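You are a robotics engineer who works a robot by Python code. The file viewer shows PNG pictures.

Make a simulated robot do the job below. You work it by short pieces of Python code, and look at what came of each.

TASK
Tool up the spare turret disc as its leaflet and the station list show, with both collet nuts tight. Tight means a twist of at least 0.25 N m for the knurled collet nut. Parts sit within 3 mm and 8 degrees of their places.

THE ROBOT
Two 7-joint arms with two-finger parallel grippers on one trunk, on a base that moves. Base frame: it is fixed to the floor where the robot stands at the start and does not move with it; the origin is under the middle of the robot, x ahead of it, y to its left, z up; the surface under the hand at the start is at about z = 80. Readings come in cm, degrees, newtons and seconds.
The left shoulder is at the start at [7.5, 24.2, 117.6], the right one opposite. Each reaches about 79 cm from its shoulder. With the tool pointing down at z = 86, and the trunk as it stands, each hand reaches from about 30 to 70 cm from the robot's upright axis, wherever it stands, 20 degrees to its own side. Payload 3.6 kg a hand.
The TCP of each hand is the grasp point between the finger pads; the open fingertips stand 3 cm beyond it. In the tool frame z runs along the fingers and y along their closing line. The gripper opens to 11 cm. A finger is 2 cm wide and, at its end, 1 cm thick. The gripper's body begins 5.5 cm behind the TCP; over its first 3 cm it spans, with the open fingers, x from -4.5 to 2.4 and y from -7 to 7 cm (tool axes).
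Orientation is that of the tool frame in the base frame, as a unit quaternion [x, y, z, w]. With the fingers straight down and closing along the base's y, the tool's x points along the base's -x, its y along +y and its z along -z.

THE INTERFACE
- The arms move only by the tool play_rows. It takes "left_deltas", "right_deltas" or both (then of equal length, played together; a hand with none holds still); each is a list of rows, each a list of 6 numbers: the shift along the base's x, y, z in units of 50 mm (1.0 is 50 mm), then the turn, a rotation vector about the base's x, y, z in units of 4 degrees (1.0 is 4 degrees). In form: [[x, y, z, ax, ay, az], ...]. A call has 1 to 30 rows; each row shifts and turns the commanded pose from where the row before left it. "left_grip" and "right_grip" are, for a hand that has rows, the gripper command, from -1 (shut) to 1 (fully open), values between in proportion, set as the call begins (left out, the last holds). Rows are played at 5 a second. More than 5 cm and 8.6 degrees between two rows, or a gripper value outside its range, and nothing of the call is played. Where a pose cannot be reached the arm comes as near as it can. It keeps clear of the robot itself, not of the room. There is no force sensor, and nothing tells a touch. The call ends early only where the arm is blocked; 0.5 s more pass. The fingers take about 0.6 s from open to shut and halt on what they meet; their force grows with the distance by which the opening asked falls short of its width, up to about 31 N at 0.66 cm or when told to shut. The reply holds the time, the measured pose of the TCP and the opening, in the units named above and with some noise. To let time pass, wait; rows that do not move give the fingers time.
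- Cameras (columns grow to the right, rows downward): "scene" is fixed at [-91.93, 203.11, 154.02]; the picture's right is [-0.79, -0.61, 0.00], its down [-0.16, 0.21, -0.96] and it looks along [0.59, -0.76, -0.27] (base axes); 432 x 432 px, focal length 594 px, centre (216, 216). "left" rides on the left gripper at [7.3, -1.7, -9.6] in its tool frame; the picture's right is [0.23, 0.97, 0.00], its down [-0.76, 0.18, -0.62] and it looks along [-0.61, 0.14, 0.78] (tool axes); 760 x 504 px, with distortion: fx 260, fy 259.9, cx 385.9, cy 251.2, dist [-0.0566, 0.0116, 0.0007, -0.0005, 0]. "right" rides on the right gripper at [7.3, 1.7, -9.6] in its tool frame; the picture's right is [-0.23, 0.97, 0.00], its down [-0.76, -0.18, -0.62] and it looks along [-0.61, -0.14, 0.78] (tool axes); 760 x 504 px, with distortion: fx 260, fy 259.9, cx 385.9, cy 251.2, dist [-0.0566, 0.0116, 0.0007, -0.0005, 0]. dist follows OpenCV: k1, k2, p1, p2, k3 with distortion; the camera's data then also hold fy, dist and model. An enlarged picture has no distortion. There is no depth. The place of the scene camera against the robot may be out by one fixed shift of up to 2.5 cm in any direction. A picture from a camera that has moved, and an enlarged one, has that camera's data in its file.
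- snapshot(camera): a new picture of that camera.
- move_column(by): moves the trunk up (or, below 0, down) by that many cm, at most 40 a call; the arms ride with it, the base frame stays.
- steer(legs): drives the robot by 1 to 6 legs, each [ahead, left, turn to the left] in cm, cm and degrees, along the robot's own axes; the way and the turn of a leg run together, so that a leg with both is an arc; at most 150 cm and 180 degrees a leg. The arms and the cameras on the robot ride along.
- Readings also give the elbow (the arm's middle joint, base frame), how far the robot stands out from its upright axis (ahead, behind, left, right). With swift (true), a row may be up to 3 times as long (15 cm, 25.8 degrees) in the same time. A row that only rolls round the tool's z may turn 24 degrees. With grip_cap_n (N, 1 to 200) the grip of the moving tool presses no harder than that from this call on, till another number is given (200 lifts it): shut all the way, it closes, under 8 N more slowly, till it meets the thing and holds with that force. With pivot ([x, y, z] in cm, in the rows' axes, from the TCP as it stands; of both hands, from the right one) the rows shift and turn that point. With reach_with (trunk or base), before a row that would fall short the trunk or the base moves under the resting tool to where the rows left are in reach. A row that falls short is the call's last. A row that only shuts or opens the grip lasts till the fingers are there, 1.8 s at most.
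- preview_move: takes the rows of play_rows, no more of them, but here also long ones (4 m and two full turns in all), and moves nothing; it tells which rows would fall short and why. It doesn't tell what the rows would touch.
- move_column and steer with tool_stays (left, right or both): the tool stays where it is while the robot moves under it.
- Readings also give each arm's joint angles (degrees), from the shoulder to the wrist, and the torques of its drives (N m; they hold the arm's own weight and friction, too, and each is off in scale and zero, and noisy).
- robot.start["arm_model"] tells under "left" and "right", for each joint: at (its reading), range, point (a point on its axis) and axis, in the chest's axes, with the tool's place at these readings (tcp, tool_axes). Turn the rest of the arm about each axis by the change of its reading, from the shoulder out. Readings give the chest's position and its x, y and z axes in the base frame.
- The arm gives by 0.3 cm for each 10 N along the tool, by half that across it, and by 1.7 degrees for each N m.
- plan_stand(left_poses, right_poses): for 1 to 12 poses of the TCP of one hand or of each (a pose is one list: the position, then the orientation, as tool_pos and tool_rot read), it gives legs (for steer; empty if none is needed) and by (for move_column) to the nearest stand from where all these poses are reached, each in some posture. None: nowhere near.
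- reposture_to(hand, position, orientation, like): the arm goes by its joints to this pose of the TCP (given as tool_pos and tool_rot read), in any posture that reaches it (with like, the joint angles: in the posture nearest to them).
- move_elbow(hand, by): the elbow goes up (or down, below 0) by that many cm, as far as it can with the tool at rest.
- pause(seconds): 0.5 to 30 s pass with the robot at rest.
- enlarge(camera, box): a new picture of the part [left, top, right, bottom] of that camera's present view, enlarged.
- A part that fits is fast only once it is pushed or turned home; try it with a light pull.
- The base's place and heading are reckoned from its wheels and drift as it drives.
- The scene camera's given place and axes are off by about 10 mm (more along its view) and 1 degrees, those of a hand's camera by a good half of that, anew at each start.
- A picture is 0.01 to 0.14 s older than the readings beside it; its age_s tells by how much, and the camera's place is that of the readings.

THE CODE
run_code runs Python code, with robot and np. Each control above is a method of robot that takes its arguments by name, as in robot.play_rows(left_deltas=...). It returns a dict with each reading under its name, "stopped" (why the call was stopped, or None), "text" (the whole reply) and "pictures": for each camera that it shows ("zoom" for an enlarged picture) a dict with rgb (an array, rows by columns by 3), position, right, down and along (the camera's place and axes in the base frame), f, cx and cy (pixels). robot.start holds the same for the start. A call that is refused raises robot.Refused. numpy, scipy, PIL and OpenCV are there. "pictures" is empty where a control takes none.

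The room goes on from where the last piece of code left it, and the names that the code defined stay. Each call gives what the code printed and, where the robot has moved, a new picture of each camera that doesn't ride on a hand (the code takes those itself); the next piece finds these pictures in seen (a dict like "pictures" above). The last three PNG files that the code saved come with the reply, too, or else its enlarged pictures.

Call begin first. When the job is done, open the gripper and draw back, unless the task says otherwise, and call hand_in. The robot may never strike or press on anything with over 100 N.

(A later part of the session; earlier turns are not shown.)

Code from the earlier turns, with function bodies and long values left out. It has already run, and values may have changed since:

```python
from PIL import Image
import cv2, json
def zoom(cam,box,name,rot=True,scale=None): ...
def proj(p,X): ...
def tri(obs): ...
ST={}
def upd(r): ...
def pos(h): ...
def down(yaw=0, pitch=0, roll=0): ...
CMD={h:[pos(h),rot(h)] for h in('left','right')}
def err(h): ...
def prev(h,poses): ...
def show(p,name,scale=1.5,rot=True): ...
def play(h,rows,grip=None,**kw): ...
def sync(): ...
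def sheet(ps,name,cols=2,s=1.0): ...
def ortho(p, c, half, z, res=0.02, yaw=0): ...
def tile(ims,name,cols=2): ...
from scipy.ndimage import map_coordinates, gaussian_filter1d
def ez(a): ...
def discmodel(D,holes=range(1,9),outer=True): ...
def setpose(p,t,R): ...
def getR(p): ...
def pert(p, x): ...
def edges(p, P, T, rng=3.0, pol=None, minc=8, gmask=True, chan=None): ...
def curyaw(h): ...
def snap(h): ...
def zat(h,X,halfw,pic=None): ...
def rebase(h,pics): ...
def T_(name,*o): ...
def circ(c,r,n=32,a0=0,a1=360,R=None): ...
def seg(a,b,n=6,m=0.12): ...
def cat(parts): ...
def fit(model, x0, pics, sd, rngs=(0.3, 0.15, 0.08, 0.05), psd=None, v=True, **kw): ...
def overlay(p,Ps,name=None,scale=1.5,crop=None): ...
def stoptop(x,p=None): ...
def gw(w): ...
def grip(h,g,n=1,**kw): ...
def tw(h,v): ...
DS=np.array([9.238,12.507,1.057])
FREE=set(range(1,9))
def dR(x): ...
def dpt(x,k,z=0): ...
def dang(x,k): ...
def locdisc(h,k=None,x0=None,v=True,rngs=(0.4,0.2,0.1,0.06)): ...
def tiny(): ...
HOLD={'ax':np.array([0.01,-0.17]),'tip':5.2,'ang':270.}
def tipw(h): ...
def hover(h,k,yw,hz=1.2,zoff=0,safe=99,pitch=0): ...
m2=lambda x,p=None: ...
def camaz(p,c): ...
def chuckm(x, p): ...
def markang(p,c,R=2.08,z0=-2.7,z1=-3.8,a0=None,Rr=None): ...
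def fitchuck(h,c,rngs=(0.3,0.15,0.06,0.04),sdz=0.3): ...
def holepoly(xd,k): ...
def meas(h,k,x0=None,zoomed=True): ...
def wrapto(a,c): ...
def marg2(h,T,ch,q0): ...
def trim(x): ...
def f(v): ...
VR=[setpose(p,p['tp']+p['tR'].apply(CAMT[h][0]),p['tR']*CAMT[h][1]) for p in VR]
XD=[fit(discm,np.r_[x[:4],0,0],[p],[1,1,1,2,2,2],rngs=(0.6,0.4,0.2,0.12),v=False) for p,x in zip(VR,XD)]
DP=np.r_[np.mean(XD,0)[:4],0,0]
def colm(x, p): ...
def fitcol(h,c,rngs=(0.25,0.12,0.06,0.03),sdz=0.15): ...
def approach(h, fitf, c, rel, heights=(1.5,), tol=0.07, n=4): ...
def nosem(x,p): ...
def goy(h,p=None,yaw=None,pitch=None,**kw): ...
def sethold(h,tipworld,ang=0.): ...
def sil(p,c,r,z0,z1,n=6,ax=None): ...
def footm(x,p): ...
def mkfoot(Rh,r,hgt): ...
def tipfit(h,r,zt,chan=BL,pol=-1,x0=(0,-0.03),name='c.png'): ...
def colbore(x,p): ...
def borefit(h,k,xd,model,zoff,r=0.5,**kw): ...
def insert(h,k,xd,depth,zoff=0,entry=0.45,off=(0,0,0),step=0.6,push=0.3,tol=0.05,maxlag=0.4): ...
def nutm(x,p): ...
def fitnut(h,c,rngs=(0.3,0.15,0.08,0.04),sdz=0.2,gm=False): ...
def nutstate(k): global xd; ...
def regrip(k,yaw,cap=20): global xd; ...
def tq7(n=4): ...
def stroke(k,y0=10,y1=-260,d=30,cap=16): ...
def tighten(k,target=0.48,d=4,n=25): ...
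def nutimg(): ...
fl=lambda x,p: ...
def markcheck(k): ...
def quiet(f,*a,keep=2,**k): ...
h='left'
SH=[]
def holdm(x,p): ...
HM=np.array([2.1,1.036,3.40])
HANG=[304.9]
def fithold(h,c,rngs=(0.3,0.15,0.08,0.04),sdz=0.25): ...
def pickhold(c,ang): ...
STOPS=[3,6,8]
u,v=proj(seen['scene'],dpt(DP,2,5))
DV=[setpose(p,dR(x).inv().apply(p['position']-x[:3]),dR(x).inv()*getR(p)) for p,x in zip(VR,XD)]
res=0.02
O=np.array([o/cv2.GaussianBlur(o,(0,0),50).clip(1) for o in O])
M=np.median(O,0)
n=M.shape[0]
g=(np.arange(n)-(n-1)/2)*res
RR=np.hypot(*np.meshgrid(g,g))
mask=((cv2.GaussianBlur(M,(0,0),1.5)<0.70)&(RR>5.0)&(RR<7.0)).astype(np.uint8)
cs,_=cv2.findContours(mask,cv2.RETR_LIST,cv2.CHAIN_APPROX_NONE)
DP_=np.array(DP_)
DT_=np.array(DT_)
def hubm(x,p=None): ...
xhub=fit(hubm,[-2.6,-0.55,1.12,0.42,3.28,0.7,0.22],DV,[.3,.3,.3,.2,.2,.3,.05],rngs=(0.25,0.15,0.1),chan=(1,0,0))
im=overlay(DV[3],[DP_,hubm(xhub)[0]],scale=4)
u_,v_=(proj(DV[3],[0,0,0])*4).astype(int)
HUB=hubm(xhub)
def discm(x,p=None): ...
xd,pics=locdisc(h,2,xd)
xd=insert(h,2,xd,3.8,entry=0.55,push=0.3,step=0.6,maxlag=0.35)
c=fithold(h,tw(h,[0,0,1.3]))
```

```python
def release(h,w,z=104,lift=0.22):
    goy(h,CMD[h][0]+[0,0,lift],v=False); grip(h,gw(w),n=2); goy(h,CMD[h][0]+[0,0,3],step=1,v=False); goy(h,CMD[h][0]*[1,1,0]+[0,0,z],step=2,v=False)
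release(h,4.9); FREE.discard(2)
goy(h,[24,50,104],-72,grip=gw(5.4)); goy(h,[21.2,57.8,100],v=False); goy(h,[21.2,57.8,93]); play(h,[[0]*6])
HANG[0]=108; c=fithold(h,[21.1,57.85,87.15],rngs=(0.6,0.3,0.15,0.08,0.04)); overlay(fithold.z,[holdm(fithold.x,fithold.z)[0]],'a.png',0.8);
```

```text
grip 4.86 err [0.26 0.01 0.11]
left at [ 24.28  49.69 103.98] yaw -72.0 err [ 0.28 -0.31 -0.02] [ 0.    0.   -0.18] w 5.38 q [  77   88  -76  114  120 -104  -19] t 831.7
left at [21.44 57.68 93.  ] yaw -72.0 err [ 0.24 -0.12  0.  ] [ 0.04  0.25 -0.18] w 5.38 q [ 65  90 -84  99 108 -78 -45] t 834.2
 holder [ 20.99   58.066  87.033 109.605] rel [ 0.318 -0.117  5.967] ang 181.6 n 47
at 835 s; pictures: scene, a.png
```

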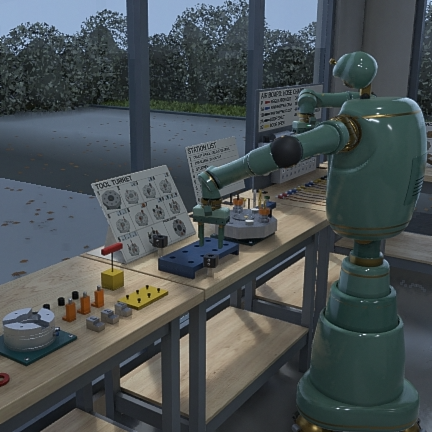

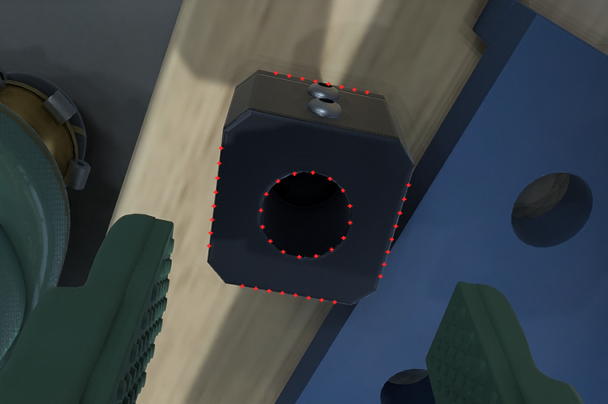

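```python
quiet(pickhold,c,180,keep=4)
xd=hover(h,7,wrapto(dang(DP,7)-HOLD['ang'],-85),hz=1.5,safe=107); print(ST['left_elbow'])
u,v=proj(seen['scene'],dpt(DP,7,5)); zoom('scene',[int(u)-25,int(v)-30,int(u)+25,int(v)+20],'c.png',rot=False,scale=1.3);
```

```text
left at [ 21.27  57.92 106.97] yaw -70.4 err [ 0.34 -0.01 -0.03] [ 0.04  0.25 -0.34] w 4.18 q [  70   96  -66  104  126 -107  -32] t 843.7
 holder [ 20.952  57.897 105.641 109.966] rel [-0.038  0.013  1.359] ang 180.3 n 40
hold [-0.038  0.013  8.559]
{'ax': array([-0.038,  0.013]), 'tip': np.float64(8.559233246345968), 'ang': np.float64(180.34184839201038)}
left at [ 37.7   24.8  106.81] yaw -85.9 err [ 0.36 -0.09 -0.19] [-0.41  0.07 -0.01] w 4.18 q [  87   41  -78  101  127 -121   10] t 847.2
fit [37.99  15.715 87.441  4.887  0.485 -0.129] sd [0.003 0.002 0.006 0.023 0.046 0.044] rms 0.88 n [(134, 310), (66, 310)]
hole-tip [-0.151  0.067 -1.21 ]
[17.38, 46.11, 116.57]
at 849 s; pictures: scene, a.png, b.png, c.png
```

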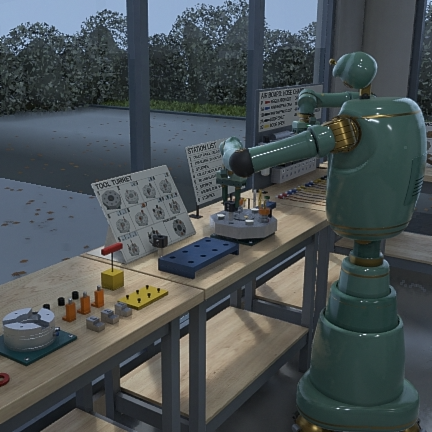

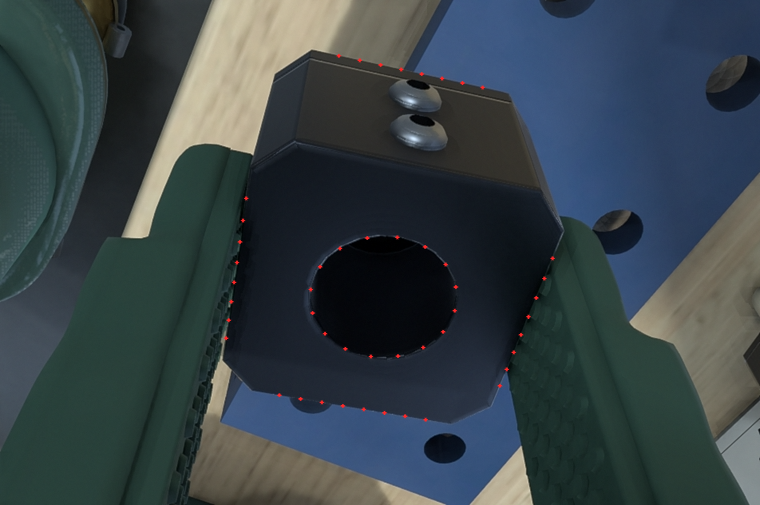

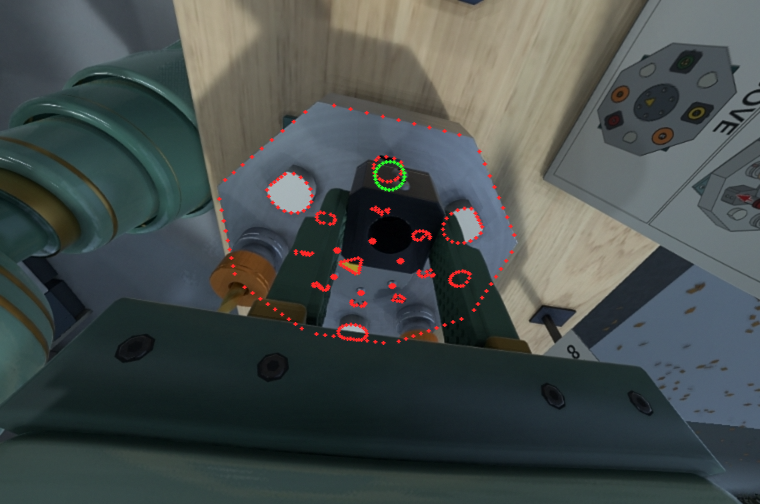

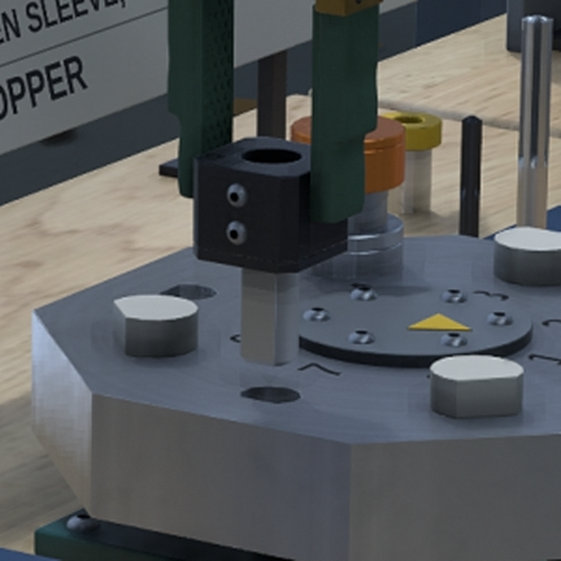

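```python
goy(h,yaw=wrapto(dang(xd,7)-180.1,-85),v=False); xd=meas(h,7,xd)
xd=insert(h,7,xd,3.8,entry=0.55,push=0.25,step=0.6,maxlag=0.35)
assert insert.ok
release(h,4.9); FREE.discard(7)
goy(h,[40,45,102],-77,grip=gw(5.4))
prev(h,[([47.3,53.9,95],down(-77)),([47.3,53.9,88.3],down(-77))]); tiny()
```

```text
servo left over [-0.031  0.04   0.017] yaw -0.07 tilt [-0.28 -0.15]
  servo left over [ 0.014  0.077 -0.06 ] yaw -0.11 tilt [-0.24 -0.15]
  servo left over [ 0.011 -0.005 -0.069] yaw -0.06 tilt [-0.21 -0.16]
  tip-hole [0.03 0.   0.05] lag -0.00 read err [ 0.42 -0.17 -0.08] w 4.18
  tip-hole [-0.06  0.01 -0.13] lag 0.02 read err [ 0.24 -0.12 -0.01] w 4.18
  tip-hole [ 0.    0.02 -0.47] lag -0.12 read err [ 0.28 -0.06 -0.15] w 4.18
  tip-hole [ 0.01  0.   -0.56] lag -0.01 read err [ 0.31 -0.02 -0.05] w 4.18
  tip-hole [ 0.02  0.03 -1.18] lag -0.03 read err [ 0.23 -0.06 -0.18] w 4.18
  tip-hole [ 0.02  0.   -1.76] lag -0.01 read err [ 0.27 -0.08  0.04] w 4.18
  tip-hole [ 0.02  0.   -2.4 ] lag -0.05 read err [ 0.36 -0.03 -0.07] w 4.18
  tip-hole [ 0.02 -0.01 -3.01] lag -0.06 read err [ 0.39 -0.09 -0.05] w 4.18
  tip-hole [ 0.02 -0.01 -3.63] lag -0.08 read err [ 0.28 -0.14 -0.02] w 4.18
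  tip-hole [ 0.02 -0.   -3.79] lag 0.26 read err [ 0.29 -0.04  0.21] w 4.18
seated -3.7948539813617117
grip 4.86 err [ 0.26 -0.08  0.03]
left at [ 40.3   45.12 102.04] yaw -77.0 err [0.3  0.12 0.04] [-0.27  0.21 -0.34] w 5.37 q [  76   56  -69   82  117 -115  -21] t 863.5
left hand would fall short: row 2 (row 2: the arm is stretched; short by 6.6 cm and 0.0 degrees; the last pose is in reach with the trunk moved by -15.0 cm; with reach_with the robot looks for a place from which the rows are in reach)
at 863 s; pictures: scene, t.png
```

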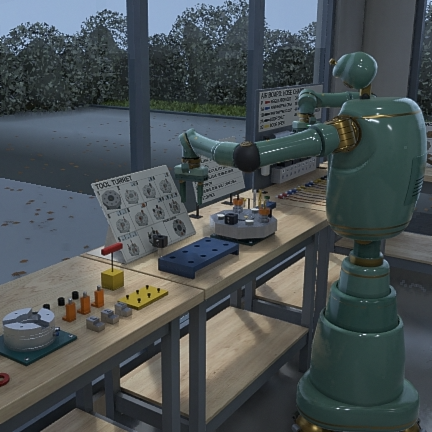

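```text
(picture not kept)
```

```python
goy(h,[37,44,110],v=False)
r=upd(robot.steer(legs=[[6.1,6.3,0]])); print(r['stopped'],ST['robot x, y, heading']); r=upd(robot.move_column(by=-6)); print(ST['chest position']); sync()
PS=[]
for p in([44,52,100],[46,53,97],[47.3,53.9,93]):
    goy(h,p,-77,0); play(h,[[0]*6]); PS.append(snap(h))
rebase(h,PS); print(ST['left_elbow'])
HANG[0]=103; c=fithold(h,[47.2,53.95,87.15],rngs=(0.8,0.4,0.15,0.08,0.04)); overlay(fithold.z,[holdm(fithold.x,fithold.z)[0]],'a.png',0.8);
prev(h,[([47.3,53.9,88.3],down(-77))]);
```

```text
None [-2.37, 8.01, 5.4]
[2.3, 8.48, 119.53]
left at [43.8  51.97 99.93] yaw -77.0 err [-0.2  -0.03 -0.07] [-0.02  0.16 -0.25] w 5.37 q [  83   62  -70   92  124 -119  -14] t 868.6
left at [46.18 52.84 96.79] yaw -77.0 err [ 0.18 -0.16 -0.21] [-0.02  0.16 -0.25] w 5.37 q [  80   58  -70   84  119 -116  -20] t 869.6
left at [47.31 53.69 93.08] yaw -77.0 err [ 0.01 -0.21  0.08] [-0.02  0.16 -0.25] w 5.37 q [  76   55  -68   78  113 -110  -27] t 870.7
rebase [-0.006 -0.127 -0.037  0.124  0.051  0.241] sd [0.12  0.107 0.141 0.052 0.051 0.051]
[18.57, 58.59, 112.69]
 holder [ 47.238  53.737  86.964 105.37 ] rel [-0.029 -0.049  6.   ] ang 182.6 n 47
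every row is in reach
at 871 s; pictures: scene, a.png
```

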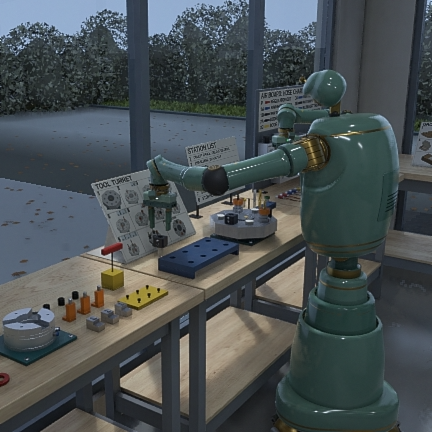

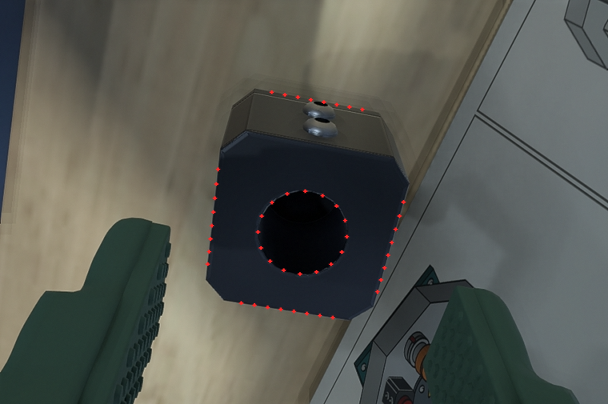

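```python
S=SH; P6=T_('6',(2,(607,311)),(3,(411,319)),(0,(656,372))); P9=T_('9',(2,(651,133)),(3,(448,292)),(0,(686,252))); Pc=T_('corner',(2,(580,67)),(0,(635,188)))
lean=np.degrees(np.arctan2((P6-Pc)@ez(5),(P6-Pc)[2])); print('lean',lean); assert lean>24
quiet(pickhold,c,180,keep=4)
xd=hover(h,5,wrapto(dang(DP,5)-HOLD['ang'],-175),hz=1.5,safe=107); print(ST['left_elbow'])
u,v=proj(seen['scene'],dpt(DP,5,5)); zoom('scene',[int(u)-25,int(v)-30,int(u)+25,int(v)+20],'c.png',rot=False,scale=1.3);
```

```text
6 [47.494 56.681 99.763] [56.3 38.4  6.6]
9 [52.404 65.833 88.843] [15.4 12.7  6. ]
corner [50.029 67.832 80.759] [0.7 0.5]
lean -10.426203234017015
Traceback (most recent call last):
  File "code102", line 3, in <module>
    lean=np.degrees(np.arctan2((P6-Pc)@ez(5),(P6-Pc)[2])); print('lean',lean); assert lean>24
                                                                                      ^^^^^^^
AssertionError
at 871 s; pictures: none, as the robot has not moved
```

```python
P6=T_('6',(2,(607,311)),(0,(656,372))); P9=T_('9',(2,(651,133)),(0,(686,252)))
p=snap(h); sheet([p,SH[2]],'a.png')
```

```text
6 [58.914 57.122 95.779] [0.9 0.7]
9 [54.049 66.619 88.263] [1.6 1.1]
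at 871 s; pictures: a.png
```

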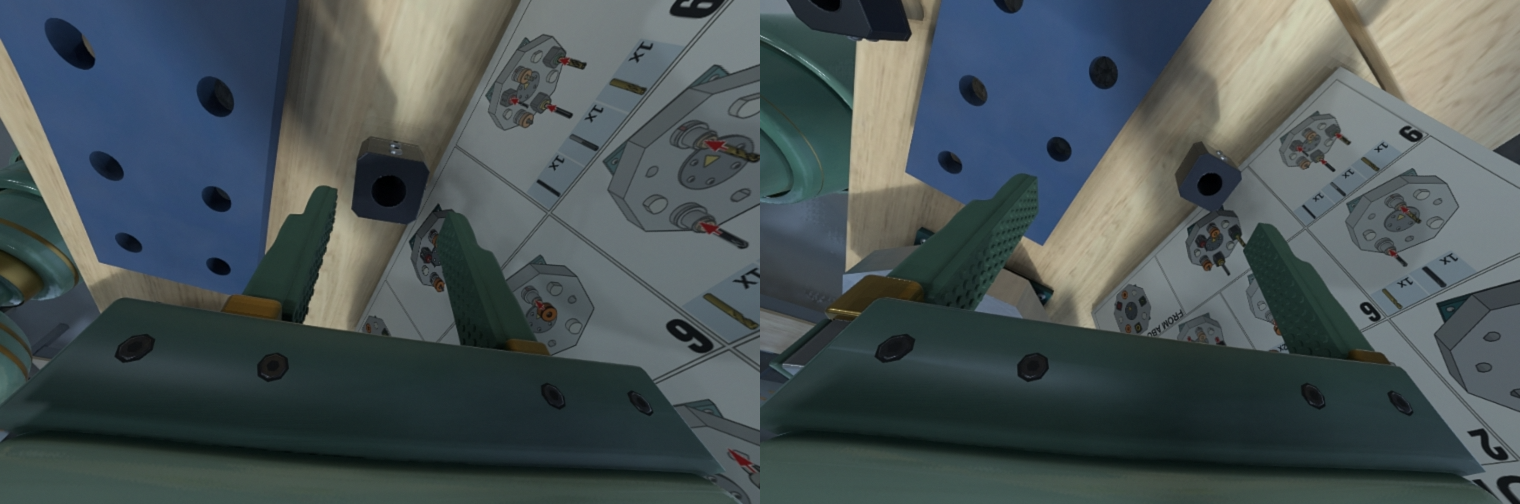

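```python
quiet(pickhold,c,180,keep=4)
xd=hover(h,5,wrapto(dang(DP,5)-HOLD['ang'],-175),hz=1.5,safe=107); print(ST['left_elbow'])
u,v=proj(seen['scene'],dpt(DP,5,5)); zoom('scene',[int(u)-25,int(v)-30,int(u)+25,int(v)+20],'c.png',rot=False,scale=1.3);
```

```text
left at [ 47.24  53.97 107.07] yaw -74.7 err [0.12 0.22 0.07] [0.   0.   0.19] w 4.18 q [  94   56  -71   79  133 -132  -10] t 878.1
 holder [ 47.11   53.81  105.649 105.33 ] rel [0.06  0.006 1.351] ang 180.0 n 42
hold [0.06  0.006 8.551]
{'ax': array([0.06 , 0.006]), 'tip': np.float64(8.551170808538359), 'ang': np.float64(179.99802882851813)}
left at [ 47.27  16.32 106.78] yaw -175.5 err [ 0.04 -0.05 -0.22] [-0.    0.11  0.1 ] w 4.18 q [  91   12  -68   84  136 -141  -57] t 881.6
fit [38.059 15.624 87.418  4.692  0.134 -0.082] sd [0.003 0.003 0.007 0.036 0.065 0.062] rms 1.10 n [(127, 292), (49, 292)]
hole-tip [-0.021  0.014 -1.294]
[31.11, 39.45, 109.44]
at 884 s; pictures: scene, a.png, b.png, c.png
```

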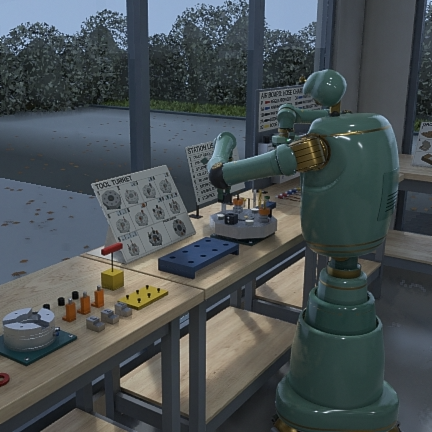

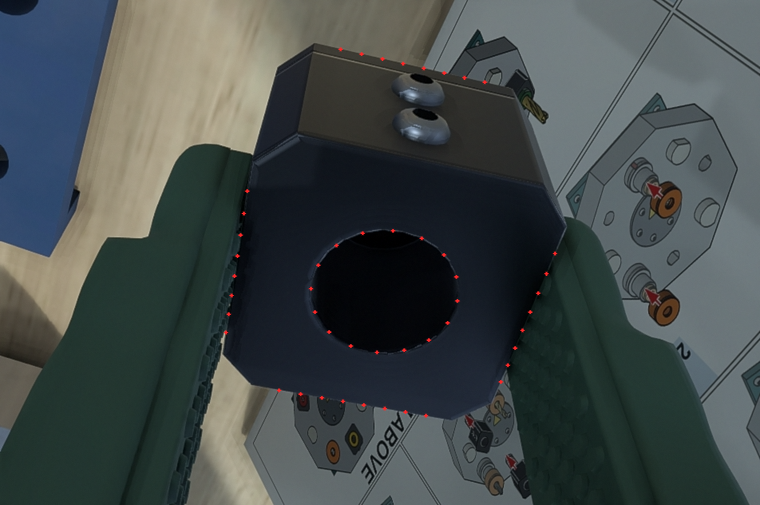

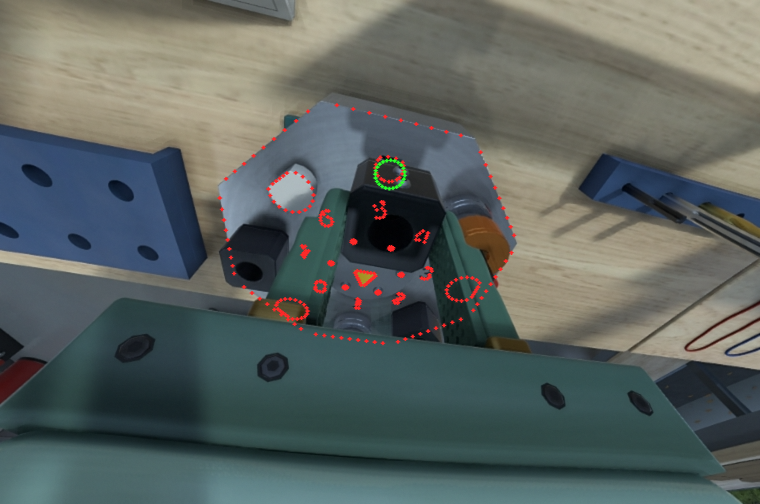

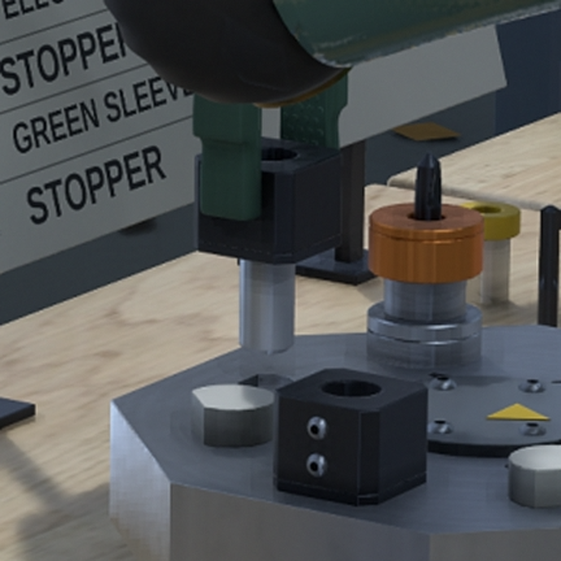

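```python
xd=insert(h,5,xd,3.8,entry=0.55,push=0.25,step=0.6,maxlag=0.35)
assert insert.ok
release(h,4.9,z=106); FREE.discard(5)
goy(h,[36,42,110],-110,v=False); goy(h,[26,62,114],-60)
h='right'; print(pos(h),curyaw(h)); PS=[]
for p,y in(([35,-1,103],-100),([35,-0.5,96],-85),([35,-0.2,91],-85)):
    goy(h,p,y,0,grip=gw(4.4)); play(h,[[0]*6]); PS.append(zat(h,[35.3,0.2,83],63))
rebase(h,PS); sheet(PS,'a.png',cols=3,s=0.67)
```

```text
servo left over [-0.119 -0.111  0.126] yaw 0.2 tilt [-0.26 -0.34]
  servo left over [ 0.006  0.036 -0.006] yaw 0.2 tilt [-0.16 -0.27]
  tip-hole [-0.02 -0.09  0.08] lag 0.03 read err [ 0.02  0.02 -0.16] w 4.18
  tip-hole [-0.03 -0.02 -0.13] lag 0.02 read err [ 0.08  0.08 -0.09] w 4.18
  tip-hole [-0.01  0.02 -0.22] lag 0.13 read err [ 0.    0.14 -0.  ] w 4.18
  tip-hole [ 0.01  0.   -0.42] lag 0.13 read err [ 0.06  0.23 -0.11] w 4.18
  tip-hole [ 0.    0.   -0.62] lag 0.13 read err [ 0.11 -0.03 -0.07] w 4.18
  tip-hole [ 0.03  0.   -1.28] lag 0.07 read err [ 0.16  0.09 -0.07] w 4.18
  tip-hole [ 0.03  0.01 -1.89] lag 0.06 read err [ 0.13  0.13 -0.06] w 4.18
  tip-hole [ 0.01  0.01 -2.49] lag 0.06 read err [ 0.04  0.04 -0.18] w 4.18
  tip-hole [ 0.03 -0.01 -3.12] lag 0.03 read err [-0.03 -0.04 -0.14] w 4.18
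  tip-hole [ 0.02  0.   -3.46] lag 0.14 read err [ 0.17  0.03 -0.02] w 4.18
  tip-hole [ 0.02 -0.   -3.79] lag 0.26 read err [0.02 0.03 0.14] w 4.18
seated -3.7898937590998116
grip 4.88 err [ 0.12  0.05 -0.02]
left at [ 26.22  62.23 114.  ] yaw -60.0 err [ 0.22  0.23 -0.  ] [-0.1   0.06  0.51] w 4.88 q [ 113   93  -78  107  165 -156   18] t 900.5
[ 39.48 -16.61 105.96] -29.79727019249283
right at [ 35.35  -1.08 103.19] yaw -100.0 err [ 0.35 -0.08  0.19] [-0.07  0.09 -0.23] w 4.43 q [  91   37  -77  126 -133  125  -30] t 902.9
right at [35.29 -0.51 96.01] yaw -85.0 err [ 0.29 -0.01  0.01] [-0.24 -0.09  0.27] w 4.43 q [  85   37  -85  126 -138  115  -40] t 904.1
right at [35.21 -0.24 91.21] yaw -85.0 err [ 0.21 -0.04  0.21] [-0.24 -0.09  0.19] w 4.43 q [  80   36  -89  124 -143  110  -38] t 905.4
rebase [ 0.289 -0.108  0.147 -0.054 -0.179 -0.003] sd [0.061 0.089 0.059 0.109 0.073 0.217]
at 906 s; pictures: scene, a.png
```

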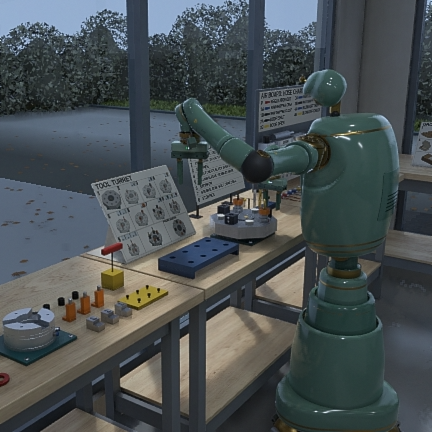

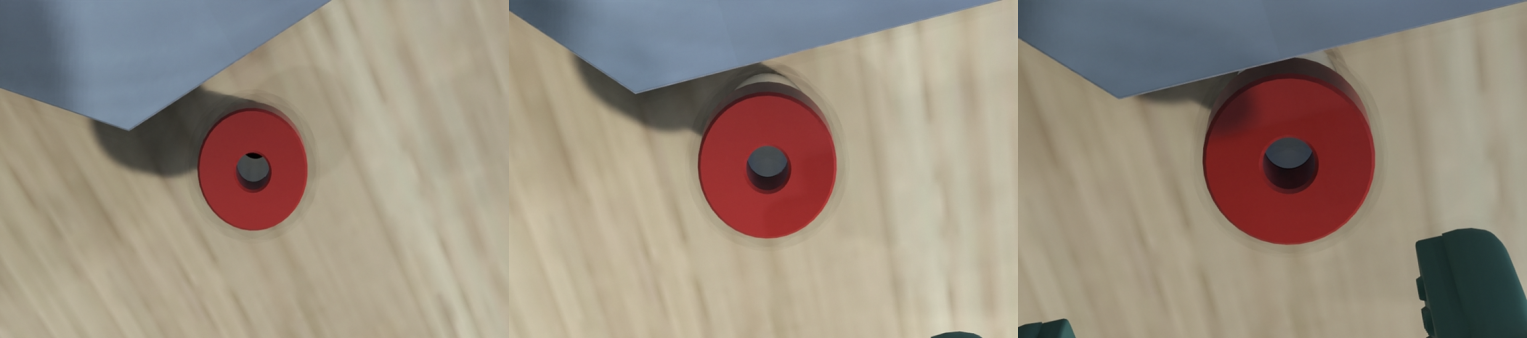

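```python
SCH={'red':(1,-1,0),'yellow':(0.6,0.6,-1.2),'green':(-1.3,1.3,0)}
def slvm(x,p):
    # x,y,ztop,Rbore,Rhead,hhead
    c=np.array(x[:3]); a=camaz(p,c)
    return cat([circ(c-[0,0,0.02],x[3],8,a-60,a+60)+(-1,),circ(c-[0,0,0.04],x[4],20,a+88,a+272)+(1,),circ(c-[0,0,x[5]],x[4],14,a-65,a+65)+(1,)])
X,e=tri([(PS[0],np.array([253,171])/.67),(PS[1],np.array([768-509,168])/.67),(PS[2],np.array([1290-1018,164])/.67)]); print(X,e)
xs=fit(slvm,np.r_[X,0.43,1.38,0.85],PS,[1,1,1,.1,.2,.2],psd=(0.08,0.12),rngs=(0.25,0.12,0.08,0.04),chan=SCH['red'],gmask=False,minc=4)
CC=[pert(p,x) for p,x in zip(PS,fit.X)]
tile([overlay(p,[slvm(xs,p)[0]],scale=0.8)[:330,170:470] for p in CC],'a.png',3)
```

```text
[35.704  0.174 83.186] [7.710447223522511, 2.746508408768544, 14.775577962574781]
fit [35.746  0.362 83.933  0.432  1.374 -0.187] sd [0.055 0.077 0.218 0.005 0.013 0.025] rms 0.88 n [(38, 42), (40, 42), (39, 42)]
at 906 s; pictures: a.png
```

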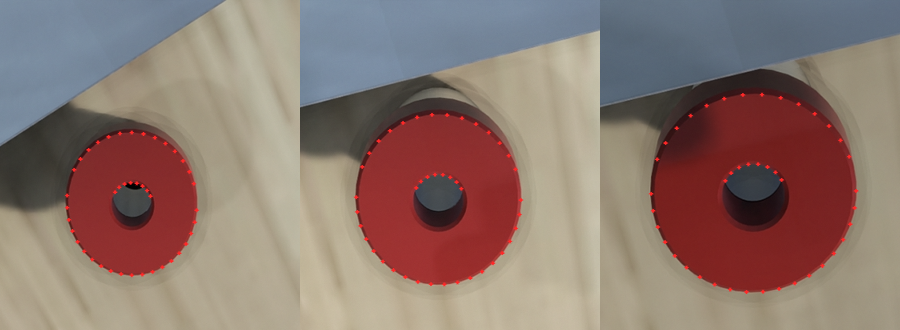

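```python
def slvm(x,p):
    c=np.array(x[:3]); a=camaz(p,c)
    return cat([circ(c-[0,0,0.02],x[3],8,a-60,a+60)+(-1,),circ(c-[0,0,0.05],x[4],20,a+95,a+265)+(1,),circ(c,x[4]-0.05,14,a-65,a+65)+(1,)])
xs=fit(slvm,np.r_[xs[:3],0.43,1.39],PS,[1,1,1,.1,.2],psd=(0.08,0.12),rngs=(0.15,0.08,0.04),chan=SCH['red'],gmask=False,minc=4)
SL={'col':'red','rb':xs[3],'R':xs[4]}
def fitslv(h,c,rngs=(0.2,0.1,0.05,0.03),sdz=0.12):
    z=zat(h,np.array(c)-[0,0,1],72); x=fit(slvm,np.r_[c,SL['rb'],SL['R']],[z],[1,1,sdz,0.03,0],rngs=rngs,v=False,chan=SCH[SL['col']],gmask=False,minc=3); fitslv.z=z; fitslv.x=x
    print(' sleeve',x[:4],'rel',CMD[h][1].inv().apply(x[:3]-CMD[h][0]),'n',fit.obs[0][2].sum()); return x[:3]
c=fitslv(h,xs[:3])
c=approach(h,fitslv,c,np.array([0,-0.03,2.24]),heights=(2.5,1.2))
overlay(fitslv.z,[slvm(fitslv.x,fitslv.z)[0]],'b.png',0.7)
grip(h,gw(3.2),n=2); grip(h,-1,grip_cap_n=5); grip(h,-1,n=2,grip_cap_n=25)
c=fitslv(h,c); rel=CMD[h][1].inv().apply(c-CMD[h][0])
goy(h,CMD[h][0]+[0,-0.3,3],step=1,v=False); goy(h,CMD[h][0]*[1,1,0]+[0,-1,103]); c=fitslv(h,tw(h,rel),sdz=0.03); z=fitslv.z
overlay(z,[slvm(fitslv.x,z)[0],circ(c-[0,0,3.9],0.99,30)[0]],'a.png',1)
u,v=proj(seen['scene'],c); zoom('scene',[int(u)-14,int(v)-16,int(u)+14,int(v)+12],'c.png',rot=False,scale=1.0);
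```

```text
fit [35.721  0.319 83.715  0.432  1.394] sd [0.055 0.076 0.217 0.005 0.013] rms 0.41 n [(36, 42), (39, 42), (39, 42)]
 sleeve [35.865  0.385 83.685  0.435] rel [0.663 0.627 7.461] n 40
 sleeve [35.849  0.432 83.899  0.437] rel [ 0.056 -0.044  4.526] n 31
 sleeve [35.907  0.437 83.894  0.443] rel [0.004 0.027 3.445] n 32
 sleeve [35.956  0.288 83.862  0.454] rel [-0.152  0.006  2.273] n 30
 sleeve [35.974  0.244 83.814  0.457] rel [-0.045 -0.016  2.288] n 31
grip 3.22 err [-0.29 -0.07 -0.09]
grip 2.7 err [-0.27 -0.08 -0.14]
grip 2.66 err [-0.07  0.01 -0.2 ]
 sleeve [35.966  0.3   83.871  0.447] rel [ 0.01  -0.019  2.231] n 27
right at [ 36.    -0.93 103.  ] yaw -85.0 err [ 0.02  0.07 -0.  ] [-0.24 -0.09  0.1 ] w 2.66 q [  93   37  -79  125 -131  122  -44] t 913.5
 sleeve [ 35.96   -0.993 100.762   0.445] rel [ 0.011 -0.022  2.238] n 31
at 914 s; pictures: scene, b.png, a.png, c.png
```

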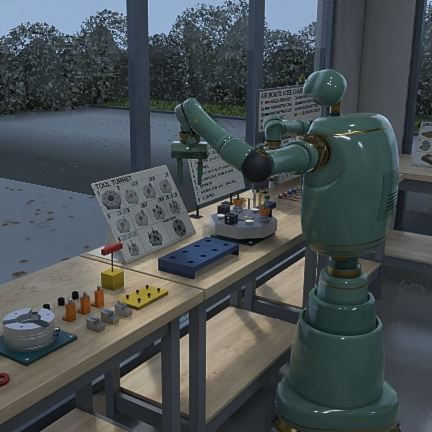

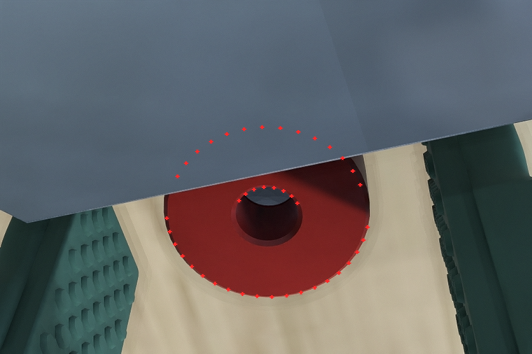

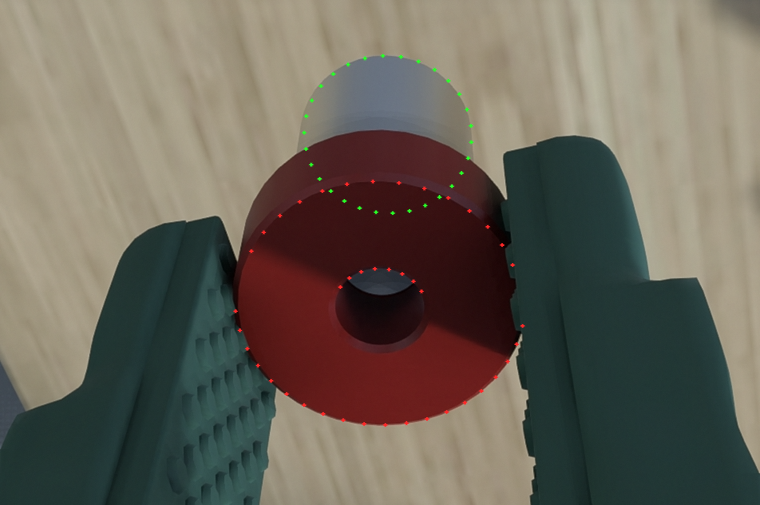

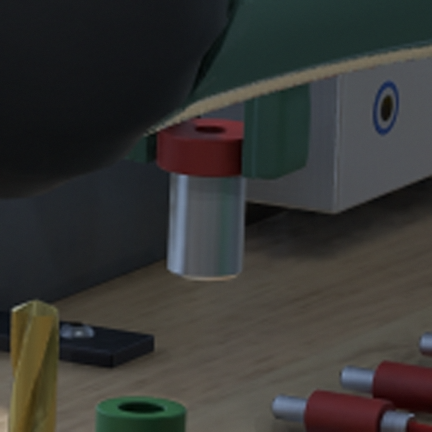

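```python
sethold(h,c-[0,0,3.9]); ZH=3.40
def mkhb(xd,k):
    ang=dang(xd,k)
    def m(x,p):
        c=np.array(x[:3]); a=camaz(p,c); parts=[circ(c-[0,0,0.02],1.04,14,a-75,a+75)+(-1,)]
        for j in range(4):
            n=ez(ang+90*j); t=ez(ang+90*j+90); facing=(np.array(p['position'])-c)@n-2.1
            if facing>1.0: parts+=[seg(c+n*2.1-t*1.3-[0,0,3.4],c+n*2.1+t*1.3-[0,0,3.4],6,0.05)]
            elif facing>-6: parts+=[seg(c+n*2.1-t*1.3-[0,0,.04],c+n*2.1+t*1.3-[0,0,.04],8,0.05)]
        return cat(parts)
    return m
def borefit(h,k,xd,model,zoff,r=0.5,hw=63,**kw):
    c=dpt(xd,k,zoff); z=zat(h,c,hw); x=fit(model,c,[z],[.3,.3,0],rngs=(0.12,0.07,0.04,0.03),**kw); print('bore off',x-c); borefit.z=z
    overlay(z,[model(x,z)[0],circ(tipw(h),r,24)[0]],'a.png',1); return x-c
xd=hover(h,2,-130,hz=1.8,zoff=ZH,safe=103)
off=borefit(h,2,xd,mkhb(xd,2),ZH,r=0.99,hw=85,minc=3)
```

```text
hold [ 0.011 -0.022  6.138]
right at [ 31.78   8.66 103.  ] yaw -130.0 err [-0.31  0.06 -0.  ] [-0.1  -0.05  0.05] w 2.66 q [  89   17  -76  120 -140  131   10] t 915.2
fit [38.382 15.514 87.574  4.235  0.091 -0.073] sd [0.003 0.003 0.01  0.024 0.058 0.072] rms 1.09 n [(145, 274), (56, 274)]
hole-tip [ 0.27  -0.107 -1.472]
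fit [32.312  8.478 90.955] sd [0.002 0.003] rms 0.97 n [(33, 36)]
bore off [-0.034 -0.034  0.   ]
at 917 s; pictures: scene, b.png, a.png
```

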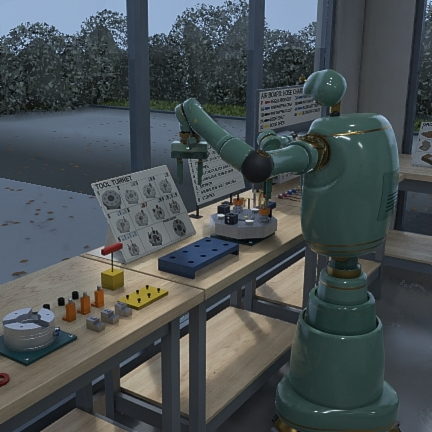

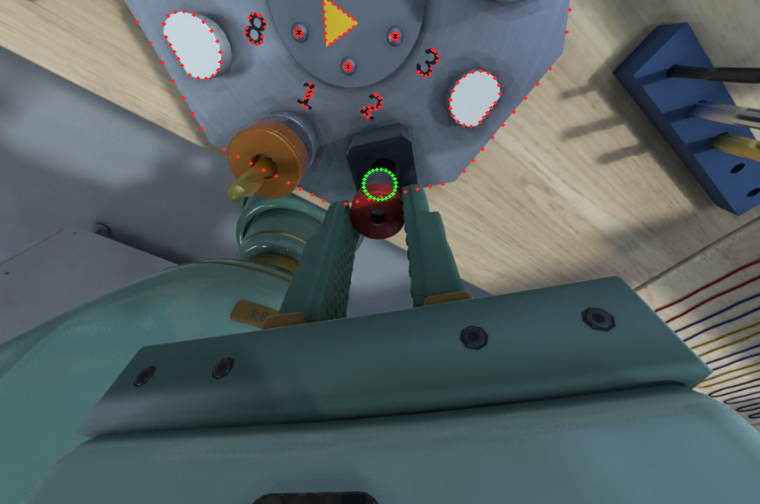

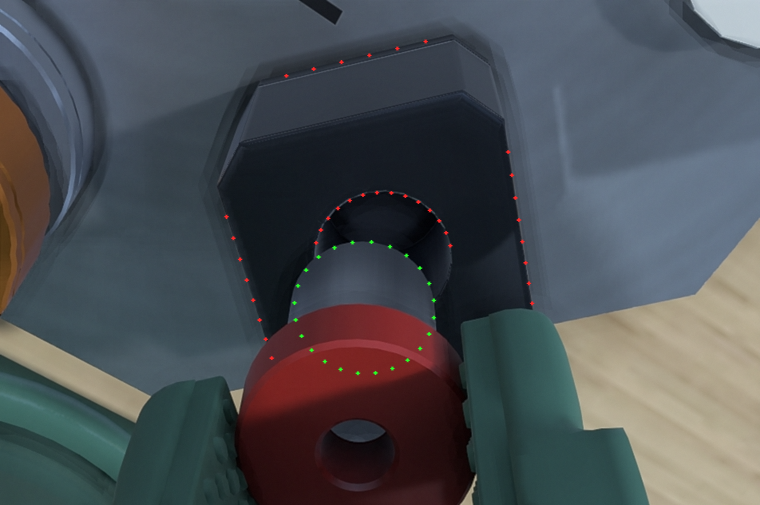

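```python
xd=insert(h,2,xd,3.0,zoff=ZH,entry=0.4,push=0.2,off=off,maxlag=0.35); z=zat(h,tw(h,[0,0,2.4]),80); show(z,'a.png',0.8,rot=False)
assert insert.ok
release(h,3.8,z=104,lift=0.15); DP[:3]=[38.3,15.55,87.45]
goy(h,[45,-8,104],-20,grip=gw(4.2))
for pt in(-10,-15,-20):
    print(pt); prev(h,[([60,-21,100],down(0,pt)),([63.3,-21.1,86.2],down(0,pt)),([57,-32,100],down(-10,pt)),([56.8,-32,86.2],down(-10,pt))])
    prev(h,[([46,16,100],down(-10,pt)),([46,16,94],down(-10,pt)),([37,24,100],down(20,pt)),([37,24,94],down(20,pt))])
```

```text
servo left over [-0.102  0.045 -0.012] yaw -0.79 tilt [ 0.12 -0.12]
  servo left over [-0.087 -0.063 -0.046] yaw -0.78 tilt [ 0.11 -0.06]
  servo left over [ 0.063 -0.056 -0.003] yaw -0.76 tilt [ 0.07 -0.03]
  tip-hole [-0.1  -0.01  0.11] lag 0.06 read err [-0.24  0.22 -0.09] w 2.66
  tip-hole [ 0.   -0.06 -0.08] lag 0.07 read err [-0.22  0.13 -0.1 ] w 2.66
  tip-hole [ 0.01 -0.06 -0.29] lag 0.06 read err [-0.12  0.08 -0.14] w 2.66
  tip-hole [-0.02 -0.08 -0.46] lag 0.09 read err [-0.19  0.06  0.08] w 2.66
  tip-hole [-0.06 -0.05 -1.08] lag 0.07 read err [-0.25 -0.03 -0.06] w 2.66
  tip-hole [-0.04 -0.04 -1.68] lag 0.07 read err [-0.25  0.07 -0.16] w 2.66
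  tip-hole [-0.02 -0.05 -2.32] lag 0.03 read err [-0.09  0.06 -0.14] w 2.66
  tip-hole [ 0.01 -0.05 -2.7 ] lag 0.10 read err [-0.13  0.07 -0.08] w 2.66
  tip-hole [ 0.01 -0.04 -2.92] lag 0.28 read err [-0.15  0.1   0.11] w 2.66
seated -2.9150304222421823
grip 3.78 err [-0.11  0.13 -0.08]
right at [ 45.02  -7.83 103.83] yaw -20.0 err [ 0.02  0.17 -0.17] [-0.11  0.02  0.08] w 4.17 q [ 108   46  -97  110 -117  107 -126] t 931.0
-10
every row is in reach
every row is in reach
-15
every row is in reach
every row is in reach
-20
every row is in reach
every row is in reach
at 931 s; pictures: scene, a.png
```

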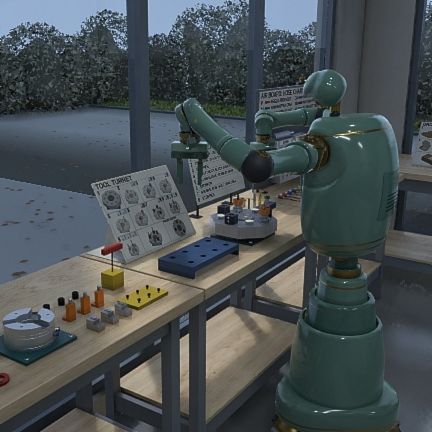

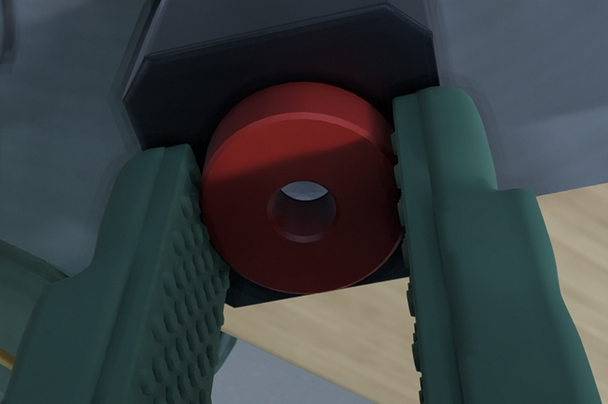

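```python
SL.update(col='yellow',rb=0.64); c=np.array([64.0,-21.15,83.8])
goy(h,[60,-21,100],0,-10); goy(h,[62.5,-21.1,91.5],step=1.5); play(h,[[0]*6])
c=fitslv(h,c,rngs=(0.6,0.3,0.12,0.06,0.03)); overlay(fitslv.z,[slvm(fitslv.x,fitslv.z)[0]],'a.png',0.8); print(ST['right_elbow'])
```

```text
right at [ 59.74 -21.17  99.77] yaw 0.0 err [-0.26 -0.17 -0.23] [0.23 0.13 0.02] w 4.17 q [ 104   49 -102   78 -117   90 -172] t 933.3
right at [ 62.38 -20.96  91.33] yaw 0.0 err [-0.12  0.14 -0.17] [0.23 0.02 0.02] w 4.17 q [  94   42 -101   66 -115   80 -172] t 935.0
 sleeve [ 63.846 -20.949  83.94    0.641] rel [-0.013  0.151  7.679] n 38
[32.67, -31.88, 116.5]
at 935 s; pictures: scene, a.png
```

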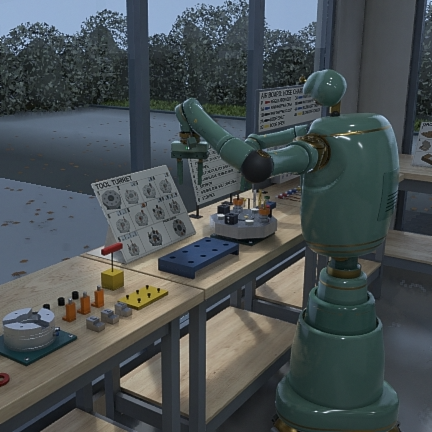

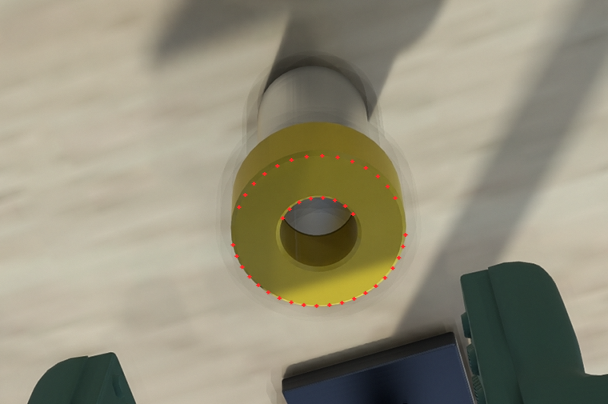

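```python
def pickslv(c,up):
    c=approach(h,fitslv,c,np.array([0.35,-0.03,2.25]),heights=(2.5,1.2))
    grip(h,gw(3.2),n=2); grip(h,-1,grip_cap_n=5); grip(h,-1,n=2,grip_cap_n=25)
    c=fitslv(h,c); rel=CMD[h][1].inv().apply(c-CMD[h][0])
    goy(h,CMD[h][0]+[0,0,3],step=1,v=False); goy(h,up); c=fitslv(h,tw(h,rel),sdz=0.03); z=fitslv.z
    overlay(z,[slvm(fitslv.x,z)[0],circ(c-[0,0,3.9],0.99,30)[0]],'c.png',0.8)
    sethold(h,c-[0,0,3.9])
goy(h,yaw=-8)
pickslv(c,[60,-21,104])
xd=hover(h,5,-5,hz=1.8,zoff=ZH,safe=104,pitch=-10); print(ST['right_elbow'],ST['right_joint angles'])
off=borefit(h,5,xd,mkhb(xd,5),ZH,r=0.99,hw=85,minc=3)
```

```text
right at [ 62.33 -21.01  91.34] yaw -8.0 err [-0.17  0.09 -0.16] [0.01 0.11 0.06] w 4.17 q [  94   42 -101   66 -117   81 -164] t 935.8
 sleeve [ 63.878 -20.906  83.752   0.645] rel [0.792 0.016 4.902] n 36
 sleeve [ 63.814 -20.972  83.751   0.648] rel [ 0.612 -0.104  3.423] n 30
 sleeve [ 63.953 -20.902  83.797   0.672] rel [0.216 0.059 2.227] n 27
 sleeve [ 63.91  -20.908  83.856   0.659] rel [ 0.381 -0.042  2.185] n 28
grip 3.16 err [-0.3   0.11 -0.13]
grip 2.75 err [-0.28  0.12 -0.11]
grip 2.72 err [-0.3   0.1  -0.11]
 sleeve [ 63.963 -20.895  83.771   0.666] rel [ 0.346 -0.021  2.278] n 27
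right at [ 59.96 -20.97 103.76] yaw -8.0 err [-0.04  0.03 -0.24] [0.01 0.34 0.28] w 2.71 q [ 110   47 -103   77 -117   96 -166] t 945.0
 sleeve [ 59.992 -21.013 101.759   0.649] rel [ 0.395 -0.014  2.206] n 36
hold [ 1.072 -0.014  6.046]
right at [ 47.29  16.36 104.07] yaw -5.0 err [-0.23  0.07  0.07] [ 0.11  0.23 -0.06] w 2.71 q [ 107    3  -96   81 -122  104 -125] t 948.7
fit [38.225 15.455 87.405  4.624  0.153 -0.144] sd [0.003 0.004 0.01  0.026 0.064 0.064] rms 1.04 n [(117, 274), (45, 274)]
hole-tip [-0.085 -0.083 -1.82 ]
[37.82, -11.16, 121.01] [101.5, 2.9, -98.5, 80.6, -125.2, 98.6, -121.4]
fit [47.432 16.2   90.83 ] sd [0.002 0.003] rms 0.92 n [(33, 34)]
bore off [0.008 0.01  0.   ]
at 950 s; pictures: scene, c.png, b.png, a.png
```

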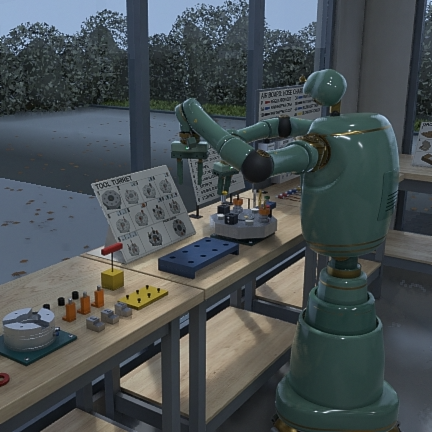

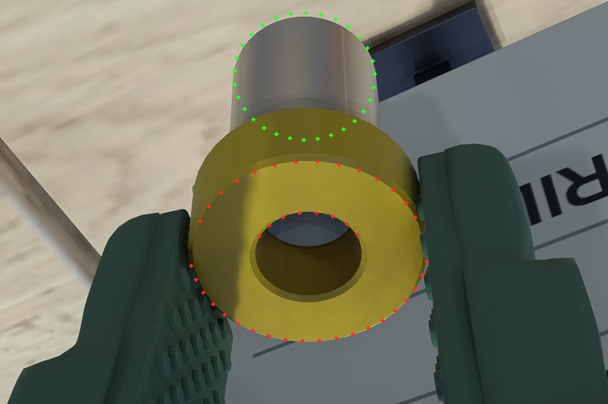

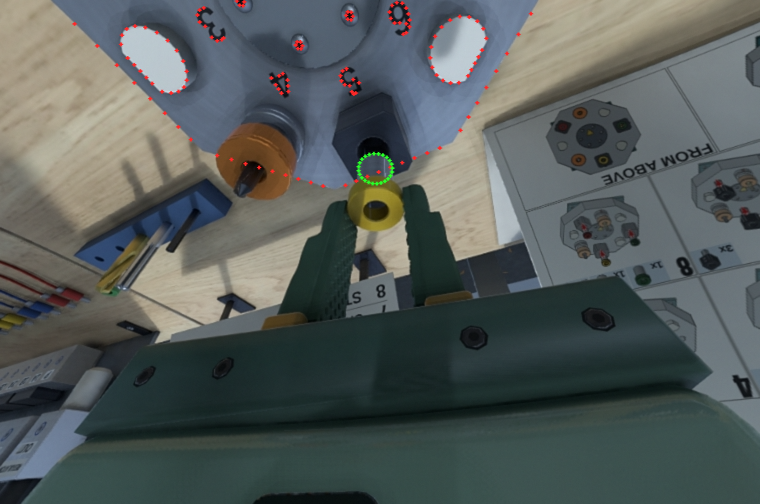

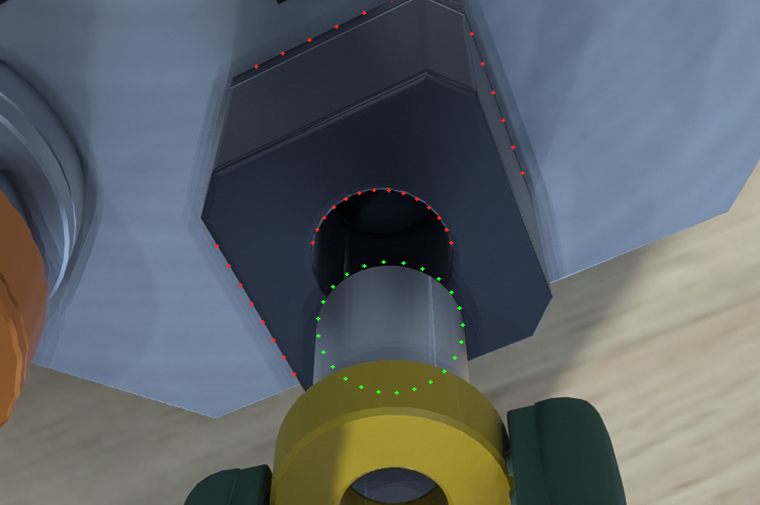

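```python
HOLD['ax']=HOLD['ax']-[0.05,0]
xd=insert(h,5,xd,2.92,zoff=ZH,entry=0.4,push=0.22,off=off,maxlag=0.35); z=zat(h,tw(h,[0.3,0,2.4]),80); show(z,'b.png',0.8,rot=False)
assert insert.ok
release(h,3.8,z=104,lift=0.15)
SL.update(col='green',rb=0.74); c=np.array([57.45,-31.9,83.8])
goy(h,[55,-30,102],-25,-10,grip=gw(4.2)); goy(h,[56.1,-31.3,91.5],step=1.5); play(h,[[0]*6])
c=fitslv(h,c,rngs=(0.6,0.3,0.12,0.06,0.03)); overlay(fitslv.z,[slvm(fitslv.x,fitslv.z)[0]],'a.png',0.8); print(ST['right_elbow'])
```

```text
servo left over [-0.017  0.083 -0.047] yaw 9.67 tilt [ 0.07 -0.16]
  servo left over [ 0.021 -0.016 -0.048] yaw 9.65 tilt [ 0.14 -0.12]
  tip-hole [-0.03 -0.01 -0.04] lag -0.09 read err [-0.03  0.15 -0.11] w 2.71
  tip-hole [ 0.01  0.03 -0.2 ] lag -0.05 read err [ 0.01  0.17 -0.09] w 2.71
  tip-hole [-0.    0.01 -0.38] lag -0.03 read err [-0.12  0.11 -0.06] w 2.71
  tip-hole [ 0.03  0.02 -0.69] lag -0.14 read err [-0.15  0.2  -0.16] w 2.71
  tip-hole [ 0.01  0.04 -1.2 ] lag -0.05 read err [-0.04  0.18 -0.06] w 2.71
  tip-hole [ 0.03  0.03 -1.77] lag -0.02 read err [-0.04  0.22 -0.01] w 2.71
  tip-hole [ 0.05  0.04 -2.4 ] lag -0.05 read err [-0.    0.15 -0.09] w 2.71
  tip-hole [ 0.1   0.   -2.83] lag -0.11 read err [-0.09  0.21 -0.15] w 2.71
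  tip-hole [ 0.1   0.01 -2.85] lag 0.29 read err [-0.11  0.2   0.26] w 2.71
seated -2.8453921829462843
grip 3.87 err [-0.14  0.19  0.11]
right at [ 54.97 -29.91 101.78] yaw -25.0 err [-0.03  0.09 -0.22] [ 0.13  0.1  -0.03] w 4.19 q [ 109   63 -105   87 -122   96 -154] t 964.2
right at [ 55.96 -31.13  91.12] yaw -25.0 err [-0.14  0.17 -0.38] [ 0.13  0.1  -0.03] w 4.19 q [  95   60 -104   80 -120   80 -149] t 966.3
 sleeve [ 57.484 -31.731  83.636   0.74 ] rel [-0.049  0.194  7.994] n 16
[26.72, -39.35, 117.92]
at 967 s; pictures: scene, b.png, a.png
```

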